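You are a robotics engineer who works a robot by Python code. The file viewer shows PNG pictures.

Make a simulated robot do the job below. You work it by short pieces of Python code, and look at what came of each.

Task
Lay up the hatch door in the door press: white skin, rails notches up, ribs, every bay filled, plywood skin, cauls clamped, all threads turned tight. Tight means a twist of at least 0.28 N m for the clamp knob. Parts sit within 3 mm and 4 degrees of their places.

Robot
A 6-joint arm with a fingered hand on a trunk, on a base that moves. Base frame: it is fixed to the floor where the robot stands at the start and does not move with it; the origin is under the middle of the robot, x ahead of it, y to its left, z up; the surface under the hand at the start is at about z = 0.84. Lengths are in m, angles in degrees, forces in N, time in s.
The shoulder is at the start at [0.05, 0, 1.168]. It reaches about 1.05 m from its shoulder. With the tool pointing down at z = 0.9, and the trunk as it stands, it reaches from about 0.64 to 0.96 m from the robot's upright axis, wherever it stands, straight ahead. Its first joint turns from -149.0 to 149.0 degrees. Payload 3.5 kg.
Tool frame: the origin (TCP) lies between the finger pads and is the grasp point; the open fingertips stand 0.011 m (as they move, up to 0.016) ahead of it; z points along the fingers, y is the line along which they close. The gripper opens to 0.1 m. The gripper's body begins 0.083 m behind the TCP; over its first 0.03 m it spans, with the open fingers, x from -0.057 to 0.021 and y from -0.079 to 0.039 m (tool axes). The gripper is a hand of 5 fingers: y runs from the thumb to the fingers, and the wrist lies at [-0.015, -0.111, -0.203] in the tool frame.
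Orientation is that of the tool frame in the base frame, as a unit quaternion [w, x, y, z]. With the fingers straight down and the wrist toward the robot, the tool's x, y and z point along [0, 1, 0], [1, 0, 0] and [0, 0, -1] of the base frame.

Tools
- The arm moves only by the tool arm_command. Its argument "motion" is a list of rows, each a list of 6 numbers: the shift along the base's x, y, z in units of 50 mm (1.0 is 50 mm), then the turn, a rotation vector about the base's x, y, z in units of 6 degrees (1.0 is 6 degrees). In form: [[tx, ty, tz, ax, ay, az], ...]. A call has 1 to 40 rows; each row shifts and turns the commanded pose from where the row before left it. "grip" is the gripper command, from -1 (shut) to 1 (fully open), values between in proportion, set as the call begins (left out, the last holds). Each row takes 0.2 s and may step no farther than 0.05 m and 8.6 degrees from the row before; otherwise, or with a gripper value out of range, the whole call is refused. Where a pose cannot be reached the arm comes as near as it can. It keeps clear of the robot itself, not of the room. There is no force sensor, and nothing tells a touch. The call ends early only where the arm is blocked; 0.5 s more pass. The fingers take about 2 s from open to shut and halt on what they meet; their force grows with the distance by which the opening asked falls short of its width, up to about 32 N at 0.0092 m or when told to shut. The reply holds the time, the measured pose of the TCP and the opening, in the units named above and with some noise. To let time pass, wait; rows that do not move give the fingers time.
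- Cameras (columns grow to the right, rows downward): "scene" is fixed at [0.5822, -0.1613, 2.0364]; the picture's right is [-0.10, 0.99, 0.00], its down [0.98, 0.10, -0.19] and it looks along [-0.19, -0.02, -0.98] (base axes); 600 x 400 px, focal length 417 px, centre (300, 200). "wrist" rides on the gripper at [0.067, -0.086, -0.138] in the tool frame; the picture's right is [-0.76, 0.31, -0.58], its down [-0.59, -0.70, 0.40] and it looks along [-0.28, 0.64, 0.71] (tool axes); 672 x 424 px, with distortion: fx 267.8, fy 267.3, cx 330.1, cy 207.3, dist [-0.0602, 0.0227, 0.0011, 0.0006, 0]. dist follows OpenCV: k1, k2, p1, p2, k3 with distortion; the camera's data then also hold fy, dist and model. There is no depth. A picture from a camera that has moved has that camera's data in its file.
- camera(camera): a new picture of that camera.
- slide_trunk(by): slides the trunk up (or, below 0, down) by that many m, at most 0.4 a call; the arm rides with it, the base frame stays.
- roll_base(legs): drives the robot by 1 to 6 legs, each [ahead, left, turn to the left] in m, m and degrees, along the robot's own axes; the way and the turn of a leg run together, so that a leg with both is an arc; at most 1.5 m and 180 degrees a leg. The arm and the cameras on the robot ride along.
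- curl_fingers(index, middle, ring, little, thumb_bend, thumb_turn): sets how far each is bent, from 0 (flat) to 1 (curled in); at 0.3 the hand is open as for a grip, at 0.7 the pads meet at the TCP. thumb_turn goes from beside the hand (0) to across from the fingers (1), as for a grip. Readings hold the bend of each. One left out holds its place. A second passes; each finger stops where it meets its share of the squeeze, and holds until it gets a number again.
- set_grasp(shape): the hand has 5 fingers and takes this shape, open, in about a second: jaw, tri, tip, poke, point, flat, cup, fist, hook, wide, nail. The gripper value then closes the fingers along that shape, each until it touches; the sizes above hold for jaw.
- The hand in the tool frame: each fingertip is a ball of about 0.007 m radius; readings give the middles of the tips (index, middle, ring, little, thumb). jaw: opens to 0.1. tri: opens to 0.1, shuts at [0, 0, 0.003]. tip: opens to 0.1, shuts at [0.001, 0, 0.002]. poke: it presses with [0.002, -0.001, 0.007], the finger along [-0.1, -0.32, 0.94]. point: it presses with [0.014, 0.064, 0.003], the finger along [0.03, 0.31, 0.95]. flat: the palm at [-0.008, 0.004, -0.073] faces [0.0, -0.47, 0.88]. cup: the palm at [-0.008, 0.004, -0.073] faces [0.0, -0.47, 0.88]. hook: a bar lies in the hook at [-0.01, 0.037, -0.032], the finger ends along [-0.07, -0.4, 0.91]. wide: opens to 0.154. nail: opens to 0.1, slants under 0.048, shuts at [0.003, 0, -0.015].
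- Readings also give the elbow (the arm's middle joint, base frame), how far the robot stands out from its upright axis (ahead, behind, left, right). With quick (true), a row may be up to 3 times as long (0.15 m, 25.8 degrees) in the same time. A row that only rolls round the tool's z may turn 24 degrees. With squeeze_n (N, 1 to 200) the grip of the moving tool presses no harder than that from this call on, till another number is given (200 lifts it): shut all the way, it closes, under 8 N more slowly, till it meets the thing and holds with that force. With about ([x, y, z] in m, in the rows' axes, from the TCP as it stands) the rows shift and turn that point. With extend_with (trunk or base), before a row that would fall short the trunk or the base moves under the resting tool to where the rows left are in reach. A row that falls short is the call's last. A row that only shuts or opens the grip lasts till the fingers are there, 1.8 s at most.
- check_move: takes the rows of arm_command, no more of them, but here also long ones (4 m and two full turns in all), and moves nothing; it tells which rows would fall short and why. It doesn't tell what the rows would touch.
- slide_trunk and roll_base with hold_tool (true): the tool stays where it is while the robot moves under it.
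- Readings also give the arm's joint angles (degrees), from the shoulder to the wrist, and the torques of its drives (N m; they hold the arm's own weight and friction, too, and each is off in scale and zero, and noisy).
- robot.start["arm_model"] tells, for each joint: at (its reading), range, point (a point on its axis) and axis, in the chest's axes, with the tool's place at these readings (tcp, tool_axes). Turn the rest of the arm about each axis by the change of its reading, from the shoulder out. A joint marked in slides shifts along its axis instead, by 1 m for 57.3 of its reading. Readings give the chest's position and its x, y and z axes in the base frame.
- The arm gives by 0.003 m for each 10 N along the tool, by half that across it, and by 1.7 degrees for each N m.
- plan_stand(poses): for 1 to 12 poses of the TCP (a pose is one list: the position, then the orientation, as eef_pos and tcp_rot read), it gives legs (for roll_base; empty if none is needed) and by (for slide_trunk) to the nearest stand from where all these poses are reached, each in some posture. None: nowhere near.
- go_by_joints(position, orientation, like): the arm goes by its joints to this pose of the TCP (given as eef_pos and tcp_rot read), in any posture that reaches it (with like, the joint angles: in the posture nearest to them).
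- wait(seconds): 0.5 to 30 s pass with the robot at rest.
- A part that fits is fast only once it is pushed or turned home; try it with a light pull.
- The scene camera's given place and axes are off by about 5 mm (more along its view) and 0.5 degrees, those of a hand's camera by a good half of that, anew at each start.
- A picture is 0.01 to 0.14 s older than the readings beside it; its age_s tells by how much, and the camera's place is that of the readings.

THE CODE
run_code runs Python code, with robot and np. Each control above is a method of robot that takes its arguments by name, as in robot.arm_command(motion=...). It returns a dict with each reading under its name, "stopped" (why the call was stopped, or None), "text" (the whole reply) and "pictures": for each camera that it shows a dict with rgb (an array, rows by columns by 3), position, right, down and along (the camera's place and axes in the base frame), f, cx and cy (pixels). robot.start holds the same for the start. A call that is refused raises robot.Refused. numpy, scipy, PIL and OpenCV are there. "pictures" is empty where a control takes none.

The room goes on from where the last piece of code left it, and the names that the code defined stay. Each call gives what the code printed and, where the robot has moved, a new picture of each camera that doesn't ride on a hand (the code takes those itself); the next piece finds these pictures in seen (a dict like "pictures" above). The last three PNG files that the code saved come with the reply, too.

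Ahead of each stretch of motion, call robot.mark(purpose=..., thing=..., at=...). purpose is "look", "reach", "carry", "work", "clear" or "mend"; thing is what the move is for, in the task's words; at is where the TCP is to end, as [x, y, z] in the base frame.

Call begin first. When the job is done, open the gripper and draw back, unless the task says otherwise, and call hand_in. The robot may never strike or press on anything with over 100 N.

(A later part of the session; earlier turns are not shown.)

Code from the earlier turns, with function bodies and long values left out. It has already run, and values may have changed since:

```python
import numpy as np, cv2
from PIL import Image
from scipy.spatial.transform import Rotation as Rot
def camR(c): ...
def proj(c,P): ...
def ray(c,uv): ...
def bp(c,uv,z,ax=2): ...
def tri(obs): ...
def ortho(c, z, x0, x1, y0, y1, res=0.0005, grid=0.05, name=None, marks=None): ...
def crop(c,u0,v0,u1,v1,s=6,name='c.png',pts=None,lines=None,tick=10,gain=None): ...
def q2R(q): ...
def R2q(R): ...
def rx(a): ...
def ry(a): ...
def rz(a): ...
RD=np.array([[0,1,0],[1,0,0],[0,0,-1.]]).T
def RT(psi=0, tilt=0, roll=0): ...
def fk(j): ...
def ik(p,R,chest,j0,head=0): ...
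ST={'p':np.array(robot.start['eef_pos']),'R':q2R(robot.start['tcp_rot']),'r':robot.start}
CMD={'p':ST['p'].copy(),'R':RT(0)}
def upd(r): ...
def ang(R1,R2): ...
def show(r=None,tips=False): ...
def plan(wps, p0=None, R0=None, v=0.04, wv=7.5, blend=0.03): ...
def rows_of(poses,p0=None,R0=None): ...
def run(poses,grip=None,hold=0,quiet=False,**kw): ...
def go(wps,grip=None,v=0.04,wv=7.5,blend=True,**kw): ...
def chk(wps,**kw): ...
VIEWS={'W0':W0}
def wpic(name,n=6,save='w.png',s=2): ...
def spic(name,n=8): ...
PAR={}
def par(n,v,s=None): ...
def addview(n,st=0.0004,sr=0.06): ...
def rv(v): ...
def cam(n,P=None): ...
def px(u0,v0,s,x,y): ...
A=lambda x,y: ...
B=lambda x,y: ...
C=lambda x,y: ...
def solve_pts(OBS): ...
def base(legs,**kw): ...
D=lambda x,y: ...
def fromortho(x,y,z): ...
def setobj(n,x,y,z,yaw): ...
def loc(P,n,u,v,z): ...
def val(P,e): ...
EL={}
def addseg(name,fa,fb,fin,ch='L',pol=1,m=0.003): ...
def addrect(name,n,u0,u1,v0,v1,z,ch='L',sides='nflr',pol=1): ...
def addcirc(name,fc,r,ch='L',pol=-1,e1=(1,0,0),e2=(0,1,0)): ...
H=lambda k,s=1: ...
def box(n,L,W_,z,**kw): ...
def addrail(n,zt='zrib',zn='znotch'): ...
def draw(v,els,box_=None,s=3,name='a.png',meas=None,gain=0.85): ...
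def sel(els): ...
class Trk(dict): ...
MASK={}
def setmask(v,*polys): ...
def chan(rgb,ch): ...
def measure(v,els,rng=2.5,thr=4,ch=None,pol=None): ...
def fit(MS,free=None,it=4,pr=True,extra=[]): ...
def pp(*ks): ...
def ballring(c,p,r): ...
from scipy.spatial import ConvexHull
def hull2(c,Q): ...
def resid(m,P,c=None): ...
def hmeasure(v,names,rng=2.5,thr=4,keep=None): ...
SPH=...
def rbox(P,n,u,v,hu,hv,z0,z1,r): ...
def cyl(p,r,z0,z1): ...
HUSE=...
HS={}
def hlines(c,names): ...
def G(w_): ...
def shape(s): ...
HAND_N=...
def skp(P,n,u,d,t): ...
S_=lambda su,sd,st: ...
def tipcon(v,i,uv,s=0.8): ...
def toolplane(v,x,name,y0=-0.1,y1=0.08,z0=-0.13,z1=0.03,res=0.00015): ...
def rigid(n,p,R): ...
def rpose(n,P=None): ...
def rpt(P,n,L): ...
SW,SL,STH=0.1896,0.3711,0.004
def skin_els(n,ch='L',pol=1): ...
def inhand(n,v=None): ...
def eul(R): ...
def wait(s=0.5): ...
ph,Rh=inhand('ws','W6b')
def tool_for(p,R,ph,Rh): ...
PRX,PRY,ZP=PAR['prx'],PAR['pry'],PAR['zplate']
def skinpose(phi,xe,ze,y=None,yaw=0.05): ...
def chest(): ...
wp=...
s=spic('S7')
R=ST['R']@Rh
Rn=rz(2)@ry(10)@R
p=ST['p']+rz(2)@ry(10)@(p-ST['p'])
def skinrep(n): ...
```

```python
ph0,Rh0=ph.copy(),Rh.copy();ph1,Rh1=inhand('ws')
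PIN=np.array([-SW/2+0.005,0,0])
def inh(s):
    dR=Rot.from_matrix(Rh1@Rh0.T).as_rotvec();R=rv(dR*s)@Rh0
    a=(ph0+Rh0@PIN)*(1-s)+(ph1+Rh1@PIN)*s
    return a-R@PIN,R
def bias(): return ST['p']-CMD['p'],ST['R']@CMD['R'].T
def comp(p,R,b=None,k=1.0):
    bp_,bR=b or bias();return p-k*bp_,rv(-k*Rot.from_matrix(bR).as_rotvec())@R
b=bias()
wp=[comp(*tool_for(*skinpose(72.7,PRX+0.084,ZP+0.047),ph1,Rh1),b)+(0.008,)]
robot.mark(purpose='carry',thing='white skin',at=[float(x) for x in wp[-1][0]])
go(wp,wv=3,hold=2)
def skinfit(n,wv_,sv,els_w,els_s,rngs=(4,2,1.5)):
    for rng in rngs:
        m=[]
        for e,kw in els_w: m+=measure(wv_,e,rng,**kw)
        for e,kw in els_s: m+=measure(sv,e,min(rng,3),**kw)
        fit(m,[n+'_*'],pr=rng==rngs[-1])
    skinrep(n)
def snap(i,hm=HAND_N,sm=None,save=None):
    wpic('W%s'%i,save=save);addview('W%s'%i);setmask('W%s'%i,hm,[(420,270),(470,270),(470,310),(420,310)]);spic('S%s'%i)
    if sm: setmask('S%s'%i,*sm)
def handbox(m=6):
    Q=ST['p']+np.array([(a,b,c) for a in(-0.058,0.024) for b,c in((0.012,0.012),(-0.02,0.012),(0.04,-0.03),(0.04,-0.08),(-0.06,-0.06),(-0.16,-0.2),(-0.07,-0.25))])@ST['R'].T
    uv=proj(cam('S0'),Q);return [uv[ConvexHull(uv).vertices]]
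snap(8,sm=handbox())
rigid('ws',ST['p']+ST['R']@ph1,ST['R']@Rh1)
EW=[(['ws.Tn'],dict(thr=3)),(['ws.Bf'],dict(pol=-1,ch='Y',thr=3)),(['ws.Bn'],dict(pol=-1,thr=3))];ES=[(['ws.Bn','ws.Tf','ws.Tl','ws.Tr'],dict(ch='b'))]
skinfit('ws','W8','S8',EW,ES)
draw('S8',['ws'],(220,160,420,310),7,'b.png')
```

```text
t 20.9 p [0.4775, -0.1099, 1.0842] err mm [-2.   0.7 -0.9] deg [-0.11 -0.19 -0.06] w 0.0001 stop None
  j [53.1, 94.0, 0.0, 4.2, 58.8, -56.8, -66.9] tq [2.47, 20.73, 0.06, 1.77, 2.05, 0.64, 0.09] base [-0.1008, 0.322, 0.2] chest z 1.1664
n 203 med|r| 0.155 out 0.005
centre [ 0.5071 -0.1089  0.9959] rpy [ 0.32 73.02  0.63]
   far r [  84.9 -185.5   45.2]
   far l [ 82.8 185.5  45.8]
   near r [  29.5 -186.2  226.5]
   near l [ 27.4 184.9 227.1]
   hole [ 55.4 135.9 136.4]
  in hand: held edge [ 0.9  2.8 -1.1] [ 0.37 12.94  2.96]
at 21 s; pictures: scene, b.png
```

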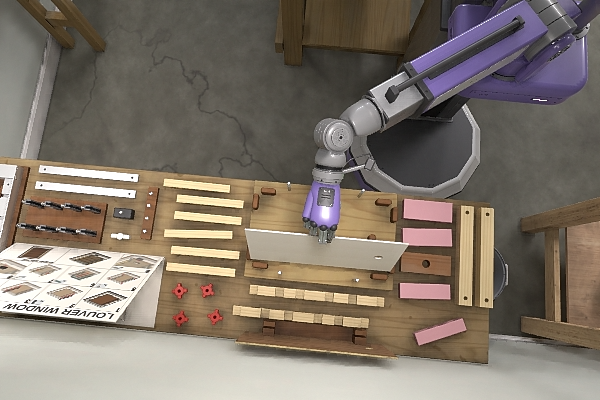

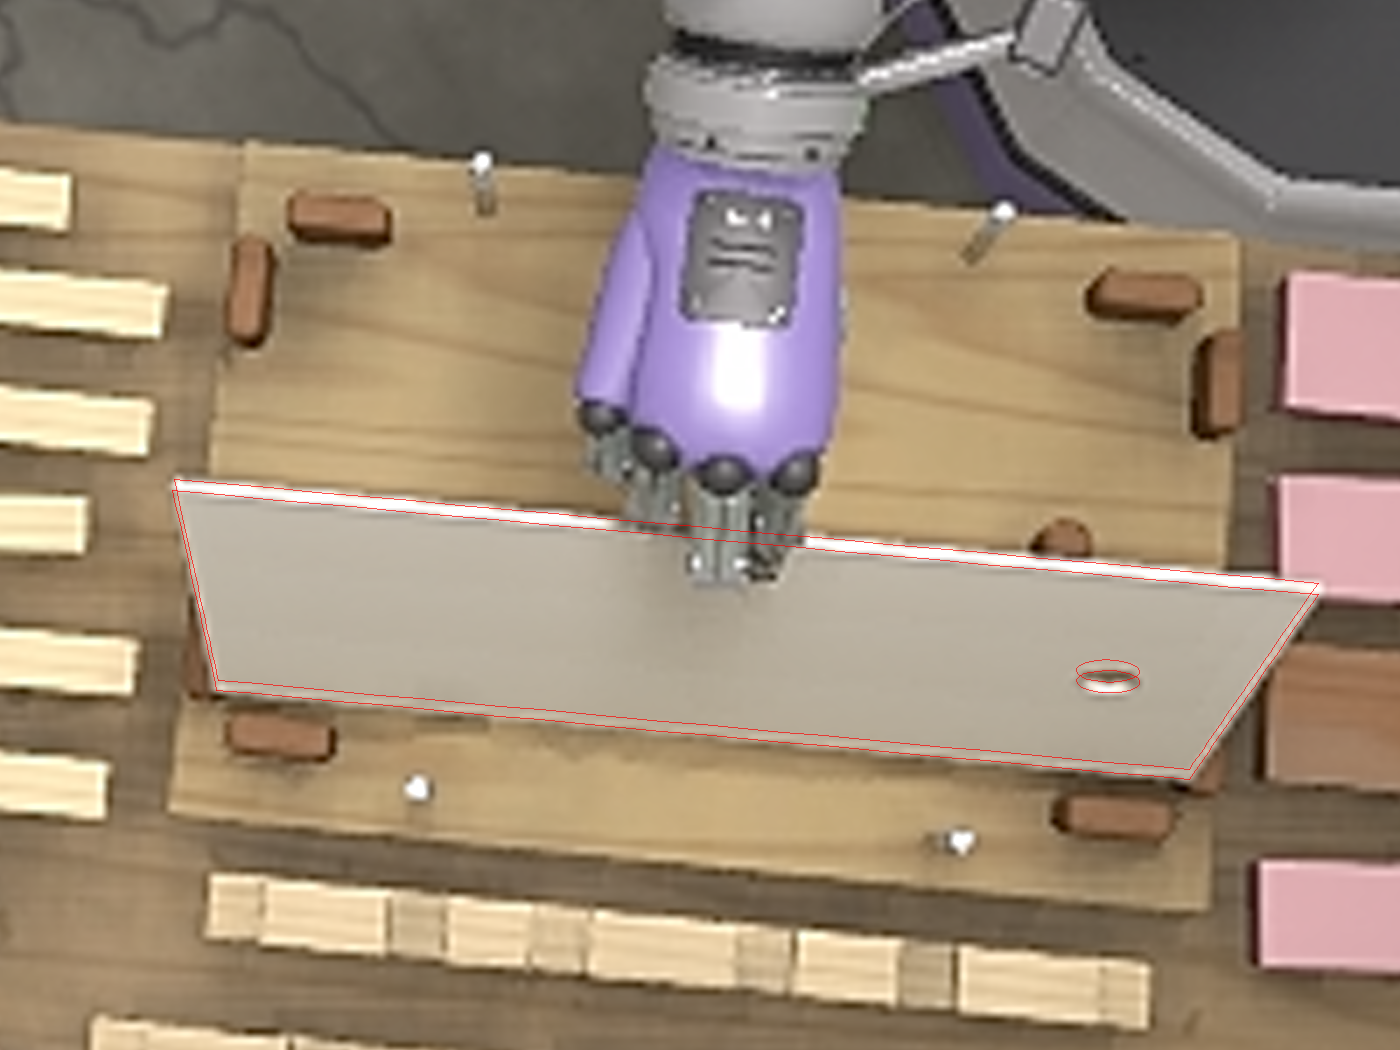

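```python
d=VIEWS['W8']['rgb'].mean(2)-VIEWS['W7']['rgb'].mean(2)
Image.fromarray(np.clip(128+3*(d-np.median(d)),0,255).astype(np.uint8)).resize((1344,848)).save('a.png')
p=CMD['p']+[0.003,0,-0.0465]
robot.mark(purpose='carry',thing='white skin',at=[float(x) for x in p])
go([(p,rz(-0.3)@CMD['R'],0.007)],hold=1);show(tips=True)
snap(9,sm=handbox(),save='w.png')
rigid('ws',ST['p']+ST['R']@ph1,ST['R']@Rh1)
skinfit('ws','W9','S9',EW,ES)
draw('S9',['ws'],(220,160,420,310),7,'b.png')
```

```text
t 22.8 p [0.4799, -0.1015, 1.0468] err mm [-2.6  9.1  8.2] deg [-0.11 -0.53  0.82] w 0.0024 stop None
  j [52.8, 89.8, 0.0, 4.0, 62.0, -55.0, -71.6] tq [11.58, 7.39, -0.08, 15.8, -3.24, 5.93, -1.15] base [-0.1008, 0.3222, 0.2] chest z 1.168
t 22.8 p [0.4799, -0.1015, 1.0468] err mm [-2.6  9.1  8.2] deg [-0.11 -0.53  0.82] w 0.0024 stop None
  j [52.8, 89.8, 0.0, 4.0, 62.0, -55.0, -71.6] tq [11.58, 7.39, -0.08, 15.8, -3.24, 5.93, -1.15] base [-0.1008, 0.3222, 0.2] chest z 1.168
  tips [[0.0071, 0.0083, 0.0024], [-0.0075, 0.0092, 0.0035], [-0.0232, -0.02, -0.0556], [-0.0319, -0.0165, -0.0631], [0.0038, -0.0045, -0.0004]] bend [0.69, 0.69, 1.0, 1.0, 0.69, 1.0]
n 198 med|r| 0.147 out 0.04
centre [ 0.51   -0.1019  0.9656] rpy [-14.62  71.08 -14.53]
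   far r [  86.7 -186.    31.4]
   far l [ 91.  183.8   1. ]
   near r [  27.2 -170.6  210.8]
   near l [ 31.5 199.2 180.4]
   hole [ 60.6 142.3  94.7]
  in hand: held edge [ 7.5  4.3 -7.2] [-4.67 11.97  2.97]
at 23 s; pictures: scene, a.png, w.png, b.png
```

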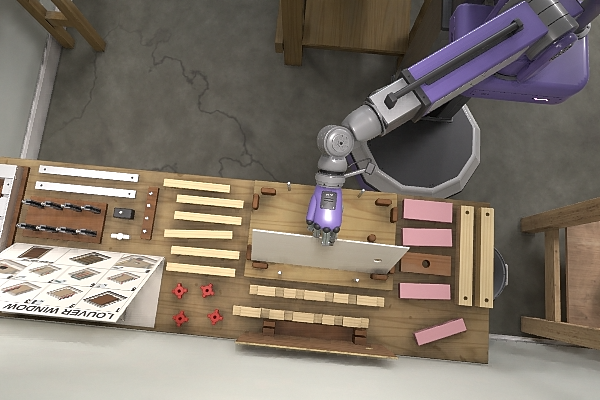

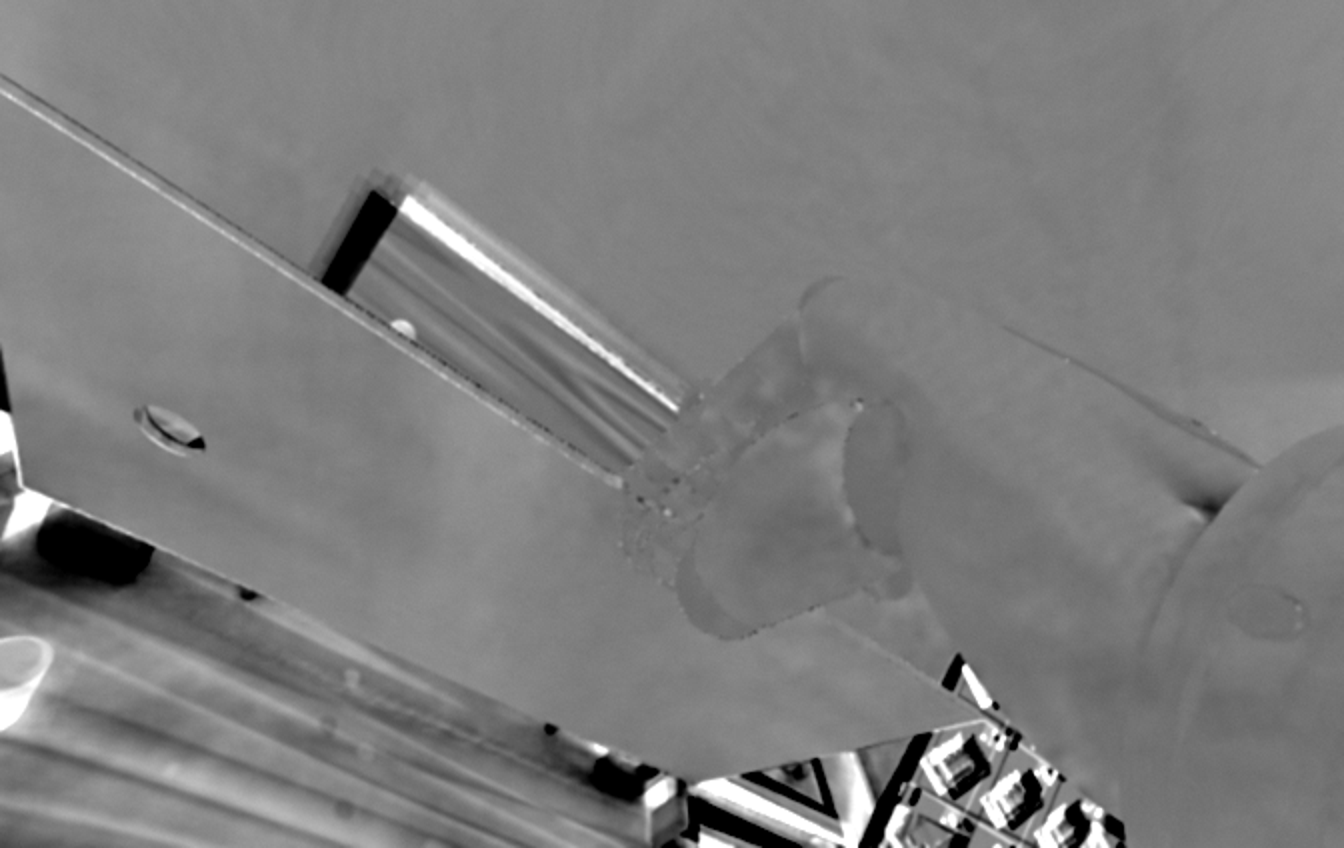

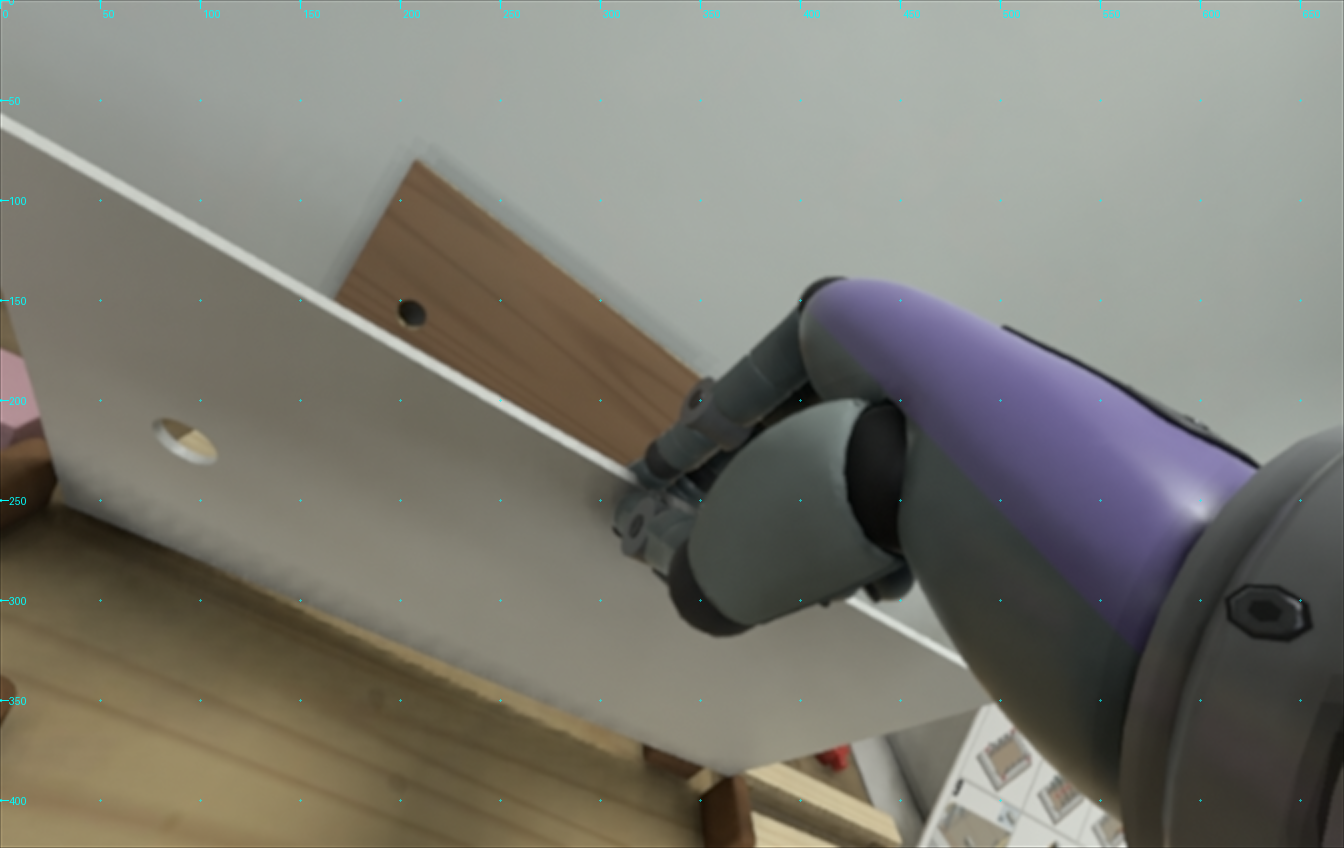

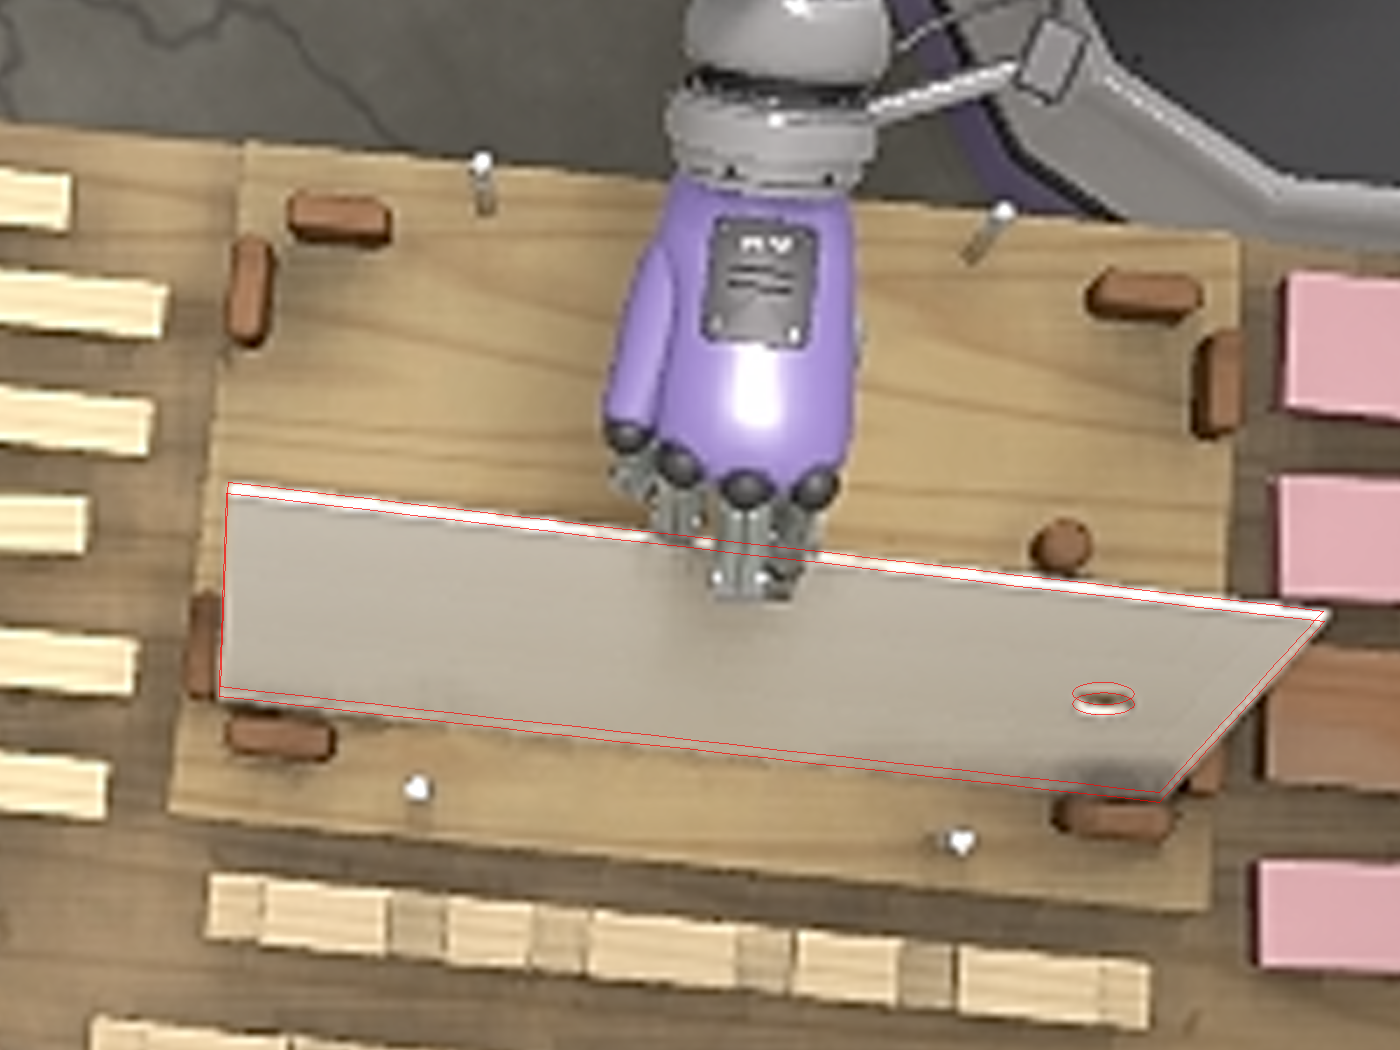

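```python
cr=rpt(PAR,'ws',(SW/2,-SL/2,-STH/2));dR=rx(3.0)
p=cr+dR@(ST['p']-cr)+[0.0,0.002,0.002]-np.array([-1.5,1.2,0])*1e-3;R=dR@CMD['R']
print(p,CMD['p'])
robot.mark(purpose='mend',thing='white skin',at=[float(x) for x in p])
pS,RS=rpose('ws');pa,Ra=inhand('ws')
go([(p,R,0.005)],hold=1);show(tips=True)
snap(10,sm=handbox(),save='w.png')
rigid('ws',ST['p']+ST['R']@pa,ST['R']@Ra)
skinfit('ws','W10','S10',EW,ES,rngs=(8,4,2,1.5))
draw('S10',['ws'],(220,160,420,310),7,'b.png')
```

```text
[ 0.4814     -0.10914324  1.05869177] [ 0.48253405 -0.11055566  1.03862886]
t 24.1 p [0.4813, -0.1079, 1.0601] err mm [-0.1  1.2  1.4] deg [-0.36 -0.19  0.29] w 0.0028 stop None
  j [53.2, 91.2, 0.0, 4.3, 61.0, -56.6, -67.6] tq [3.56, 18.52, 0.09, 2.07, 1.3, 1.16, 0.08] base [-0.1007, 0.3218, 0.2] chest z 1.1671
t 24.1 p [0.4813, -0.1079, 1.0601] err mm [-0.1  1.2  1.4] deg [-0.36 -0.19  0.29] w 0.0028 stop None
  j [53.2, 91.2, 0.0, 4.3, 61.0, -56.6, -67.6] tq [3.56, 18.52, 0.09, 2.07, 1.3, 1.16, 0.08] base [-0.1007, 0.3218, 0.2] chest z 1.1671
  tips [[0.0071, 0.0083, 0.0024], [-0.0098, 0.0091, 0.0044], [-0.0232, -0.02, -0.0556], [-0.0319, -0.0165, -0.0631], [0.0026, -0.0039, 0.0003]] bend [0.69, 0.68, 1.0, 1.0, 0.69, 1.0]
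n 199 med|r| 0.150 out 0.02
centre [ 0.5112 -0.1059  0.9754] rpy [-5.58 72.18 -5.96]
   far r [  87.  -185.8   30.9]
   far l [ 91.2 185.2  19.9]
   near r [  29.3 -179.7  211.4]
   near l [ 33.5 191.2 200.4]
   hole [ 61.8 138.8 111.6]
  in hand: held edge [ 5.5  3.3 -4.1] [-4.19 12.18  3.37]
at 24 s; pictures: scene, w.png, b.png
```

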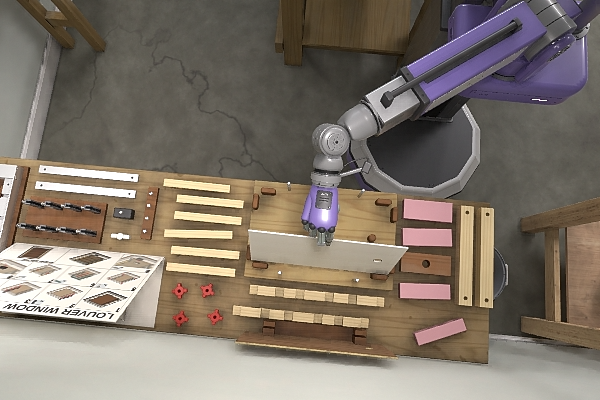

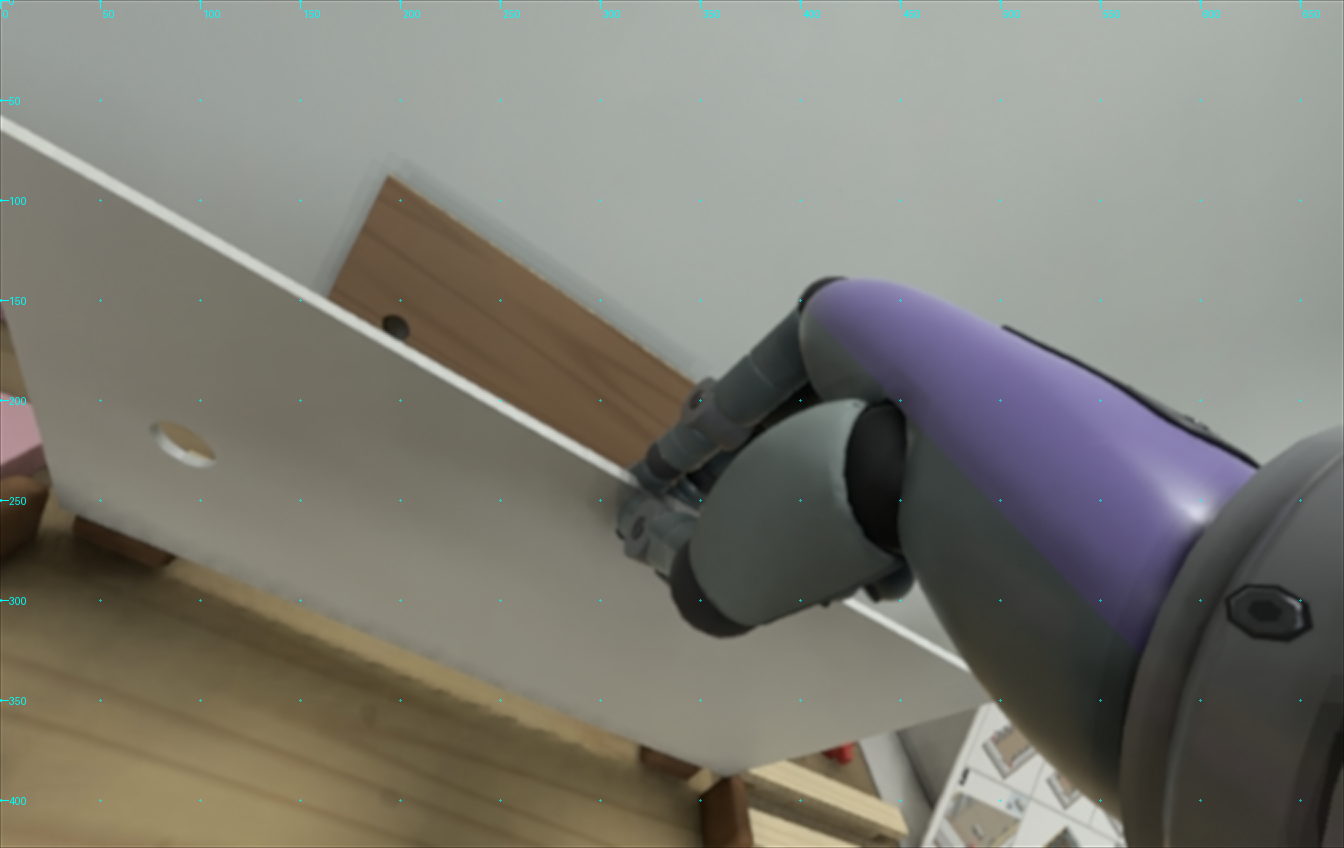

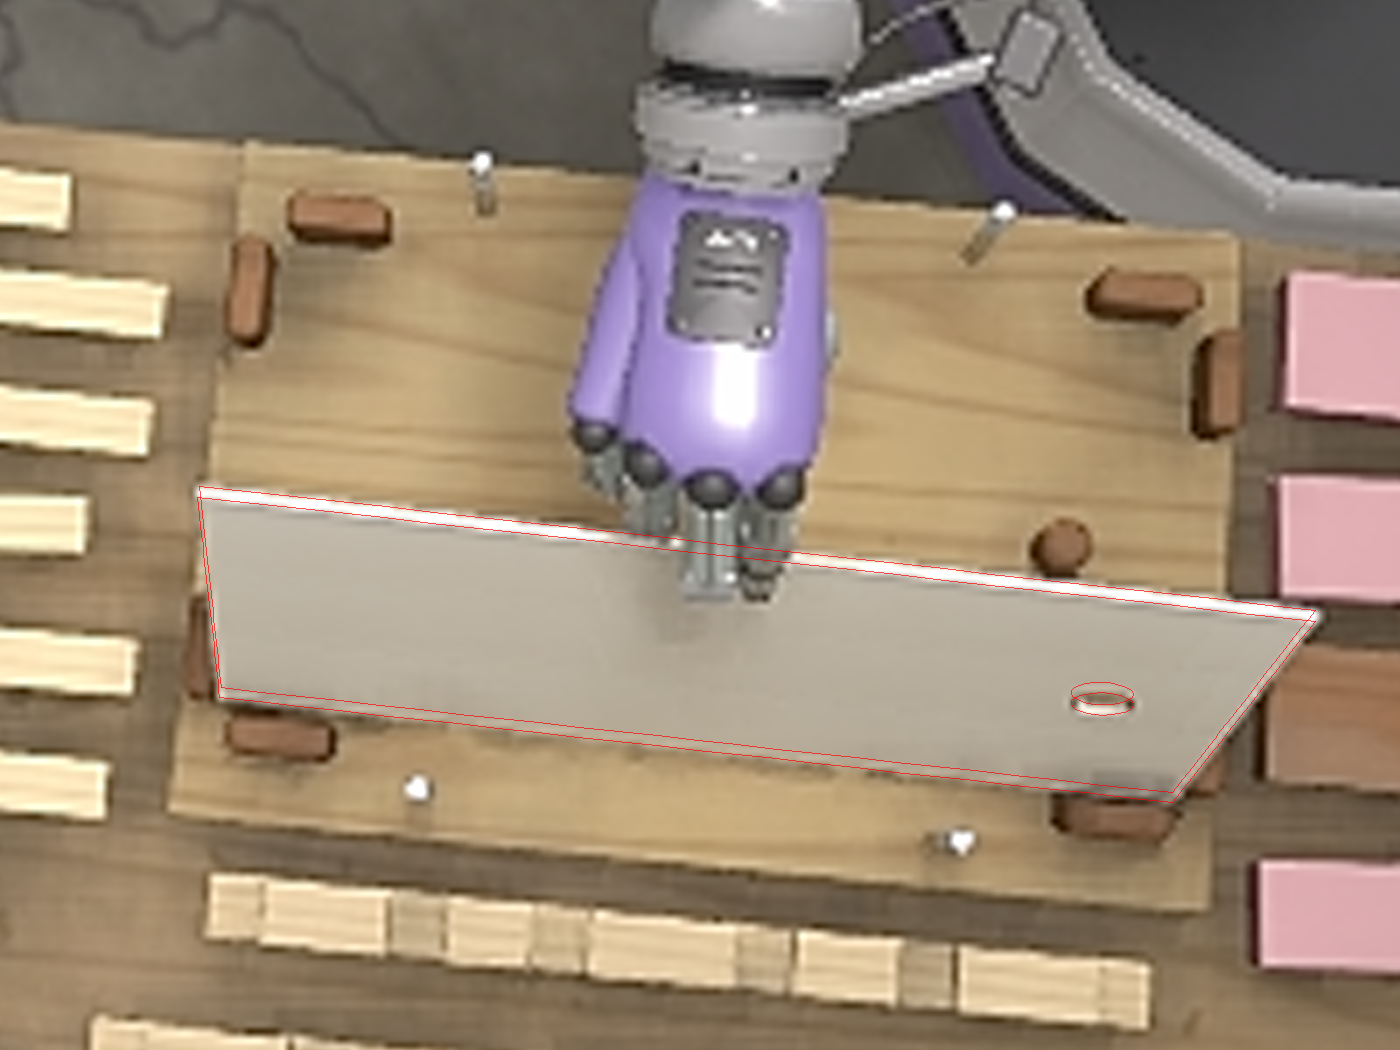

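```python
c=cam('W10')
def skl(n): 
    return [EL[e]['f'](PAR,np.array([0,1.])) for e in sel([n]) if not e.endswith('h')]
a=crop(c,310,350,410,424,s=8,name=None,gain=0.6);b_=crop(c,310,350,410,424,s=8,name=None,gain=0.6,tick=0,lines=hlines(c,['gSfr','gLfr'])+skl('ws'))
a2=crop(c,0,215,100,289,s=8,name=None,gain=0.6);b2=crop(c,0,215,100,289,s=8,name=None,gain=0.6,tick=0,lines=hlines(c,['gSfl','gLfl'])+skl('ws'))
def grid(ims,name):
    Image.fromarray(np.vstack([np.hstack([np.array(i) for i in r]) for r in ims])).save(name)
grid([[a,b_],[a2,b2]],'a.png')
c=cam('S10');c0=cam('S0')
grid([[crop(c,240,240,275,275,s=16,name=None,tick=5),crop(c0,240,240,275,275,s=16,name=None,tick=5),crop(c,240,240,275,275,s=16,name=None,tick=0,lines=hlines(c,['gSfr','gLfr'])+skl('ws'))],[crop(c,368,252,403,287,s=16,name=None,tick=5),crop(c0,368,252,403,287,s=16,name=None,tick=5),crop(c,368,252,403,287,s=16,name=None,tick=0,lines=hlines(c,['gSfl','gLfl'])+skl('ws'))]],'b.png')
```

```text
at 24 s; pictures: a.png, b.png
```

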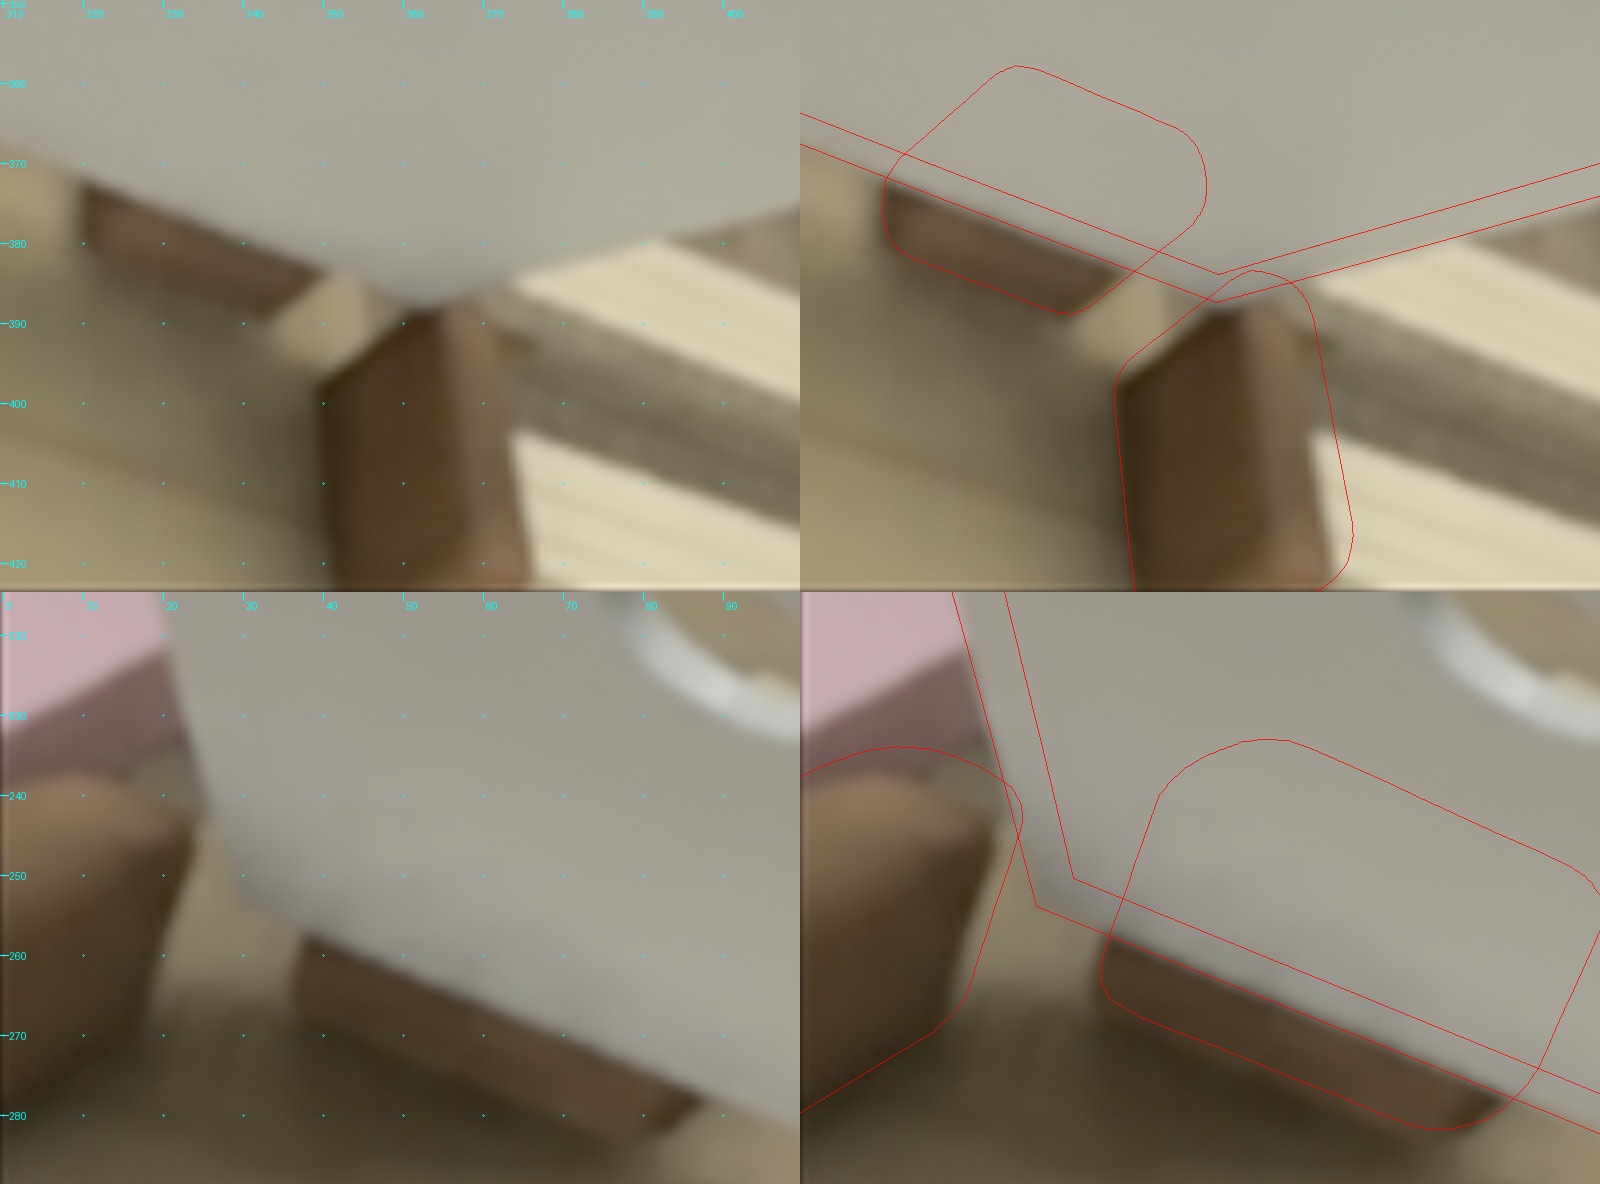

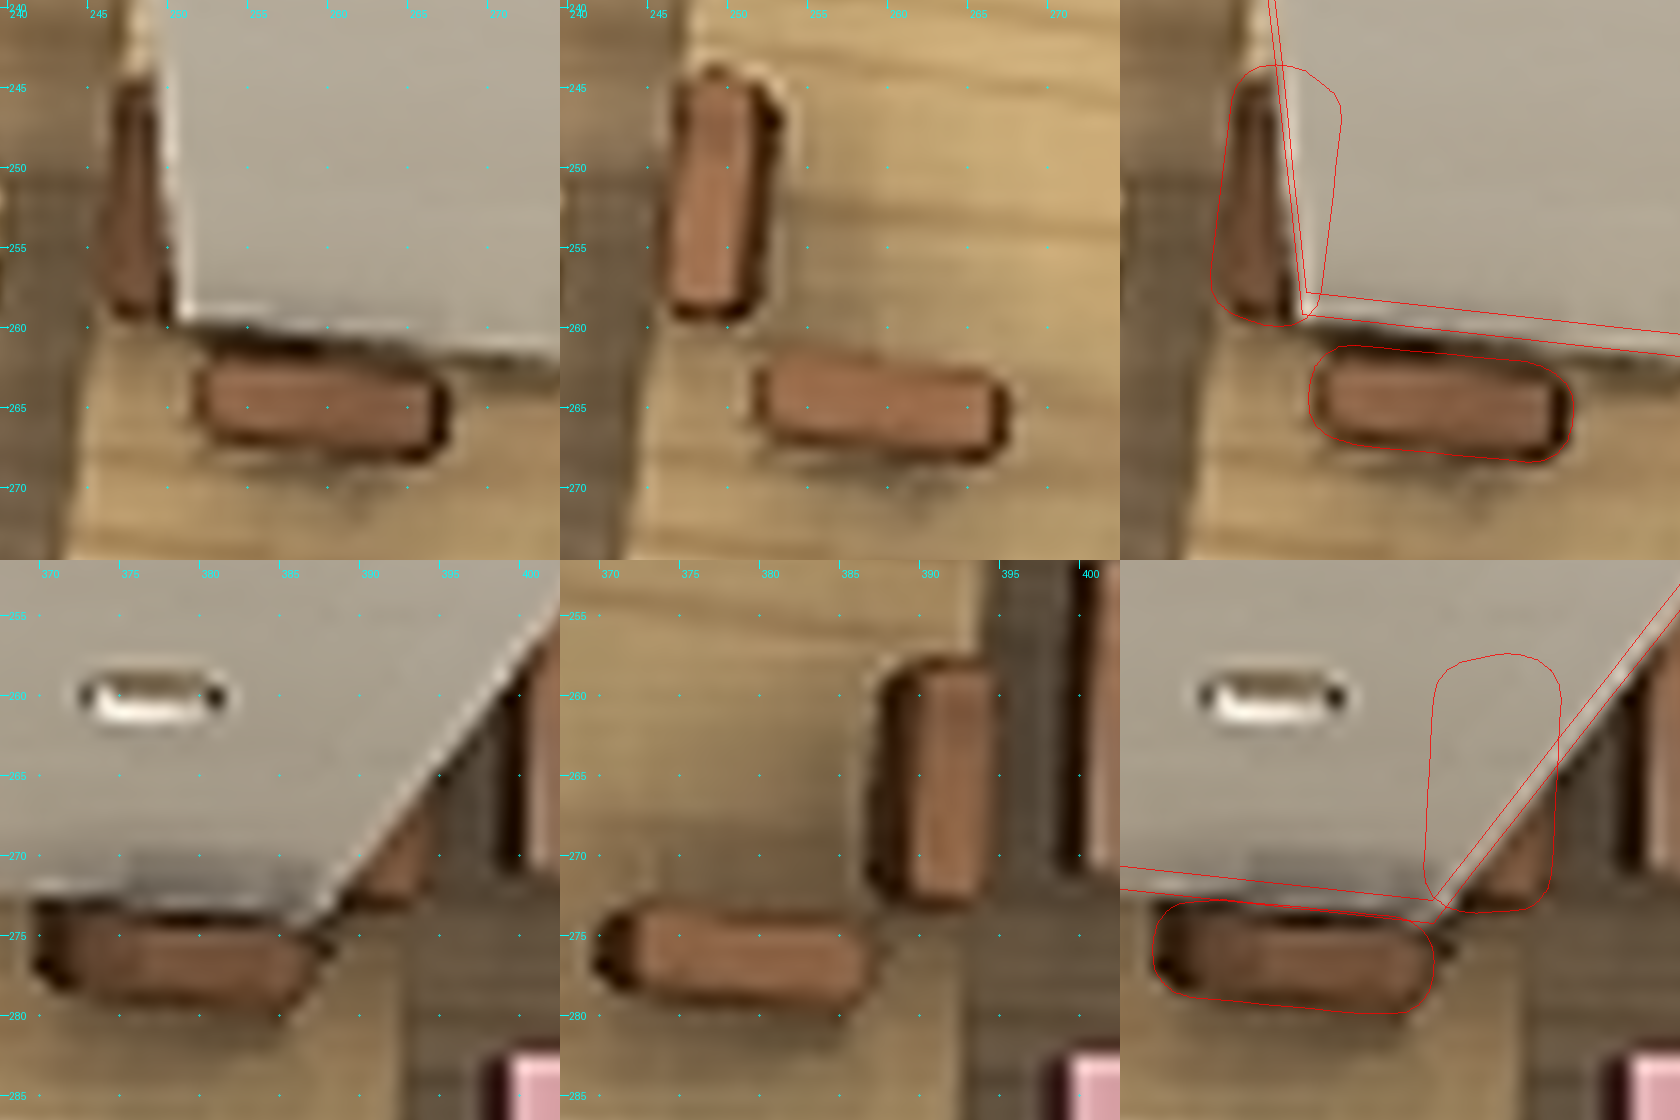

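```python
def rbox(P,n,u,v,hu,hv,z0,z1,r):
    o=[]
    for su in(-1,1):
        for sv in(-1,1):
            o.append(loc(P,n,u+su*(hu-r+r*SPH[:,0]),v+sv*(hv-r+r*SPH[:,1]),z1-r+r*SPH[:,2]))
            rb=P['grb'];o.append(loc(P,n,u+su*(hu-r+(r-rb)*SPH[:,0]/np.maximum(1e-9,np.hypot(SPH[:,0],SPH[:,1]))+rb*SPH[:,0]),v+sv*(hv-r+(r-rb)*SPH[:,1]/np.maximum(1e-9,np.hypot(SPH[:,0],SPH[:,1]))+rb*SPH[:,1]),z0+rb-rb*SPH[:,2]))
    return np.concatenate(o)
par('grb',0.002);PAR.update(gz=0.893,gr=0.003,gt=0.014,gh=0.02,gSu=0.1865,gLv=0.096)
for rng in (2.5,1.5,1.2):
    for v in HUSE: HS[v]=hmeasure(v,HUSE[v],rng)
    fit([m for v in HS for m in HS[v] if m['e'][0]=='g'],['pr*','g*'],it=3)
pp('pr*','g*')
for v in HS:
    for m in HS[v]:
        if m['e'][0]=='g': print(v,m['e'],np.round(np.percentile(resid(m,PAR),[10,50,90]),2),end=' | ')
c=cam('W2');crop(c,30,170,240,330,s=7,name='a.png',gain=0.7,lines=hlines(c,HUSE['W2']),tick=0)
c=cam('W0');crop(c,0,0,110,120,s=9,name='b.png',gain=0.7,lines=hlines(c,HUSE['W0']),tick=0)
```

```text
n 764 med|r| 0.201 out 0.034
n 761 med|r| 0.170 out 0.02
n 758 med|r| 0.153 out 0.015
prx 449.1±0.0; pry -108.5±0.1; pra 0.00°±0.01
gLu 161.9±0.1; gLv 95.0±0.1; gSu 186.0±0.1; gSv 70.8±0.1; gh 21.4±0.1; gt 16.2±0.1; gz 897.6±0.3; gr 6.8±0.3; grb 6.9±0.4
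S0 gLnr [-0.25  0.05  0.25] | S0 gLnl [-0.35  0.05  0.25] | S0 gLfr [-0.65 -0.15  0.12] | S0 gLfl [-0.75 -0.35  0.15] | S0 gSnr [-0.29 -0.05  0.19] | S0 gSfr [-0.21 -0.15  0.11] | S0 gSnl [-0.35 -0.05  0.16] | S0 gSfl [-1.02 -0.1   0.25] | W0 gLfr [-0.26  0.16  0.75] | W0 gSfr [-0.7   0.05  0.56] | W1 gLnr [-0.26  0.14  0.47] | W1 gSnr [-0.42 -0.05  0.15] | W1 gLfr [-0.38 -0.14  0.28] | W1 gSfr [-0.55 -0.35  0.25] | W1 gLfl [-0.25 -0.05  0.27] | W2 gLnl [-0.25  0.15  0.35] | W2 gSnl [-0.25 -0.05  0.25] | W2 gLfl [-0.25 -0.05  0.05] | W2 gSfl [-0.11  0.05  0.15] |
at 24 s; pictures: a.png, b.png
```

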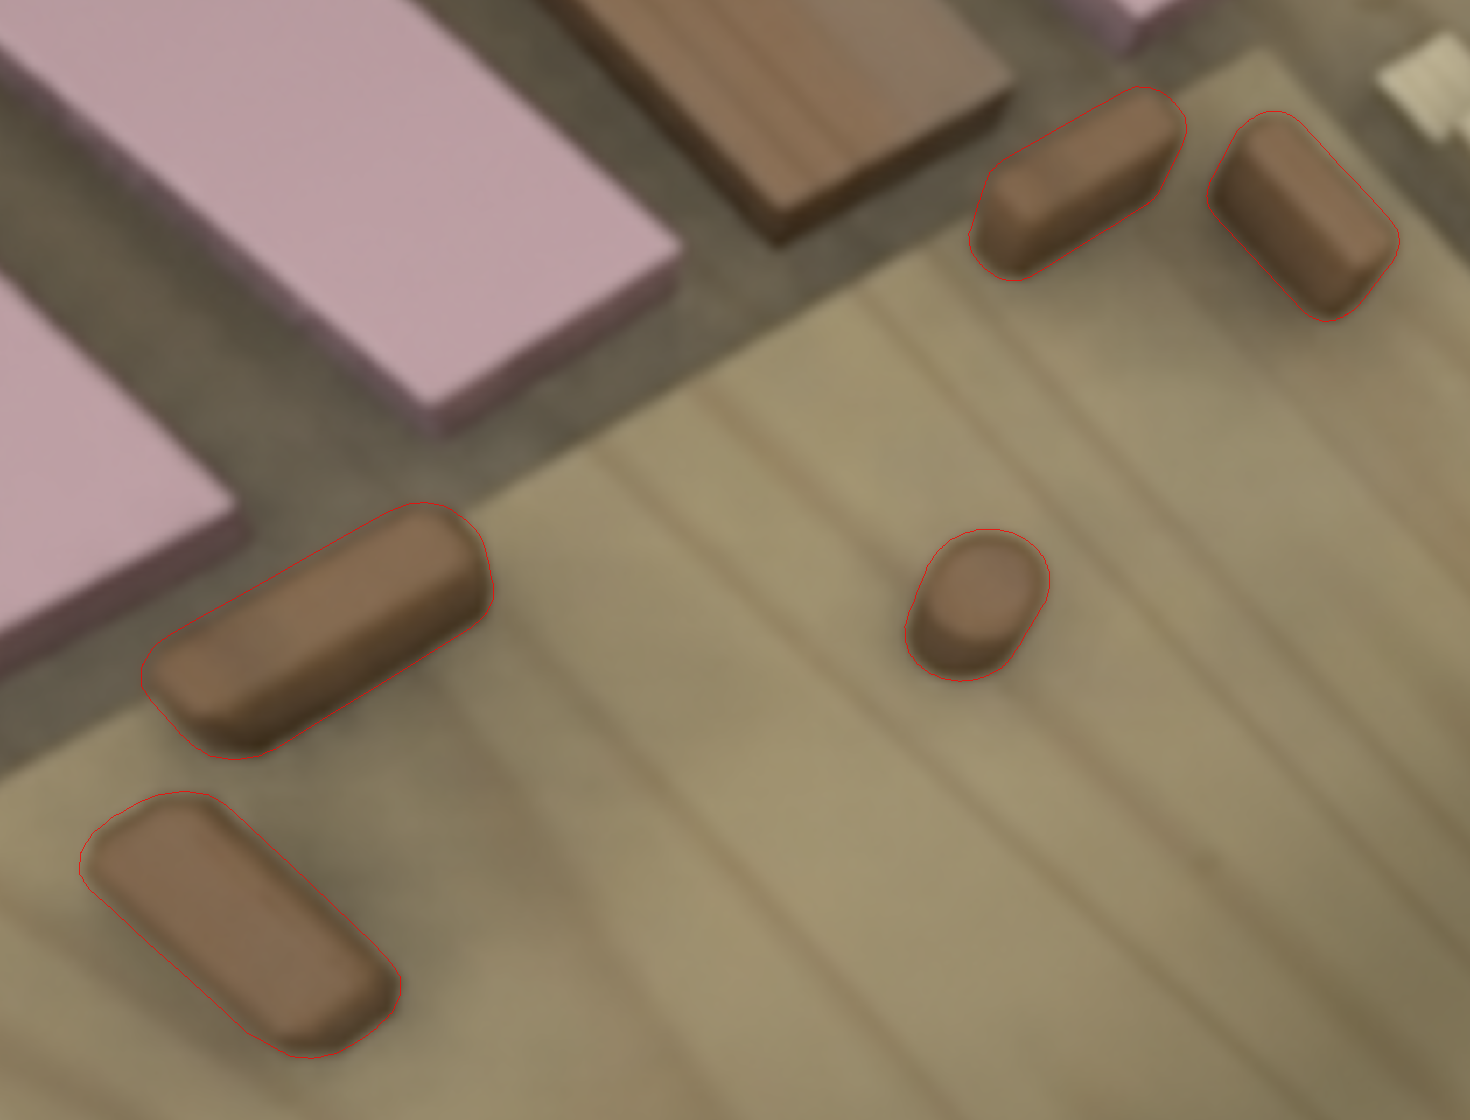

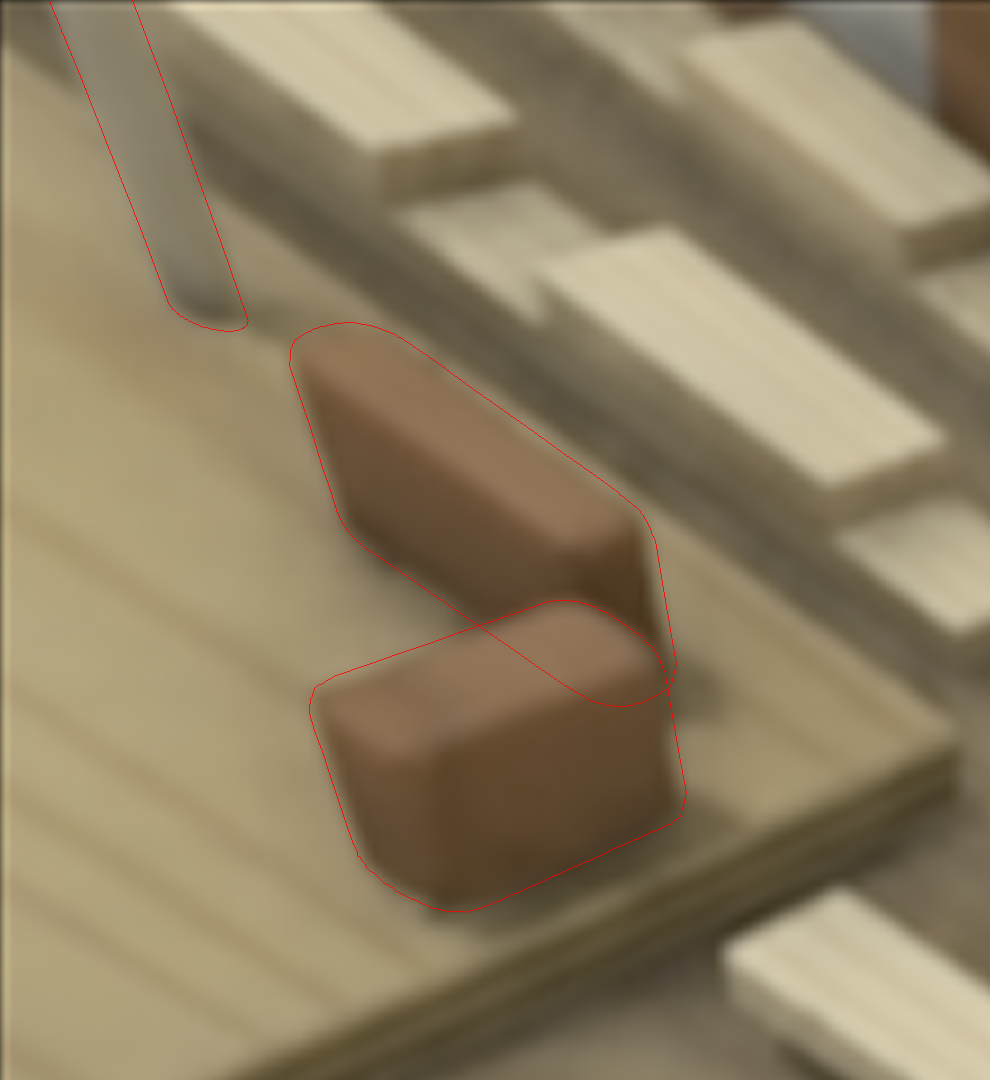

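```python
def about(p,R,c,dR,d=(0,0,0)): return c+dR@(p-c)+np.array(d),dR@R
cr=rpt(PAR,'ws',(SW/2,-SL/2,-STH/2));cl=rpt(PAR,'ws',(SW/2,SL/2,-STH/2))
p1,R1=about(CMD['p'],CMD['R'],cr,rz(0.65),(0,0.0008,0.003))
p1b=p1+[0,0.001,0]
p2,R2=about(p1b,R1,cl+[-0.004,0.0018,0.003],rx(1.7),(0,0,-0.002))
robot.mark(purpose='mend',thing='white skin',at=[float(x) for x in p2])
pa,Ra=inhand('ws')
go([(p1,R1,0.003),(p1b,R1,0.001),(p2,R2,0.002)],hold=1,blend=False);show(tips=True)
snap(11,sm=handbox())
rigid('ws',ST['p']+ST['R']@pa,ST['R']@Ra)
skinfit('ws','W11','S11',EW,ES,rngs=(6,4,2,1.5))
c=cam('W11');grid([[crop(c,310,350,410,424,s=8,name=None,gain=0.6),crop(c,0,205,100,279,s=8,name=None,gain=0.6)]],'a.png')
```

```text
t 26.1 p [0.4804, -0.1124, 1.0532] err mm [ 1.1  0.8 -0.9] deg [-0.03 -0.02 -0.07] w 0.0023 stop None
  j [54.0, 90.7, 0.0, 4.7, 61.8, -58.2, -67.1] tq [2.08, 20.06, 0.06, 0.26, 2.34, 0.68, 0.09] base [-0.1008, 0.322, 0.2] chest z 1.1673
t 26.1 p [0.4804, -0.1124, 1.0532] err mm [ 1.1  0.8 -0.9] deg [-0.03 -0.02 -0.07] w 0.0023 stop None
  j [54.0, 90.7, 0.0, 4.7, 61.8, -58.2, -67.1] tq [2.08, 20.06, 0.06, 0.26, 2.34, 0.68, 0.09] base [-0.1008, 0.322, 0.2] chest z 1.1673
  tips [[0.007, 0.0088, 0.0018], [-0.009, 0.0068, 0.0034], [-0.0232, -0.02, -0.0556], [-0.0319, -0.0165, -0.0631], [0.0026, -0.0039, 0.0003]] bend [0.69, 0.7, 1.0, 1.0, 0.69, 1.0]
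n 72 med|r| 0.331 out 0.083
centre [ 0.506  -0.1045  0.9699] rpy [ 3.56 76.34 -0.67]
   far r [  64.1 -181.1   15.5]
   far l [ 90.8 189.   20.9]
   near r [  19.3 -180.6  199.7]
   near l [ 46.  189.5 205.2]
   hole [ 64.9 140.  112.3]
  in hand: held edge [ 9.1  6.5 -5.4] [-5.72 15.72 -0.85]
at 26 s; pictures: scene, a.png
```

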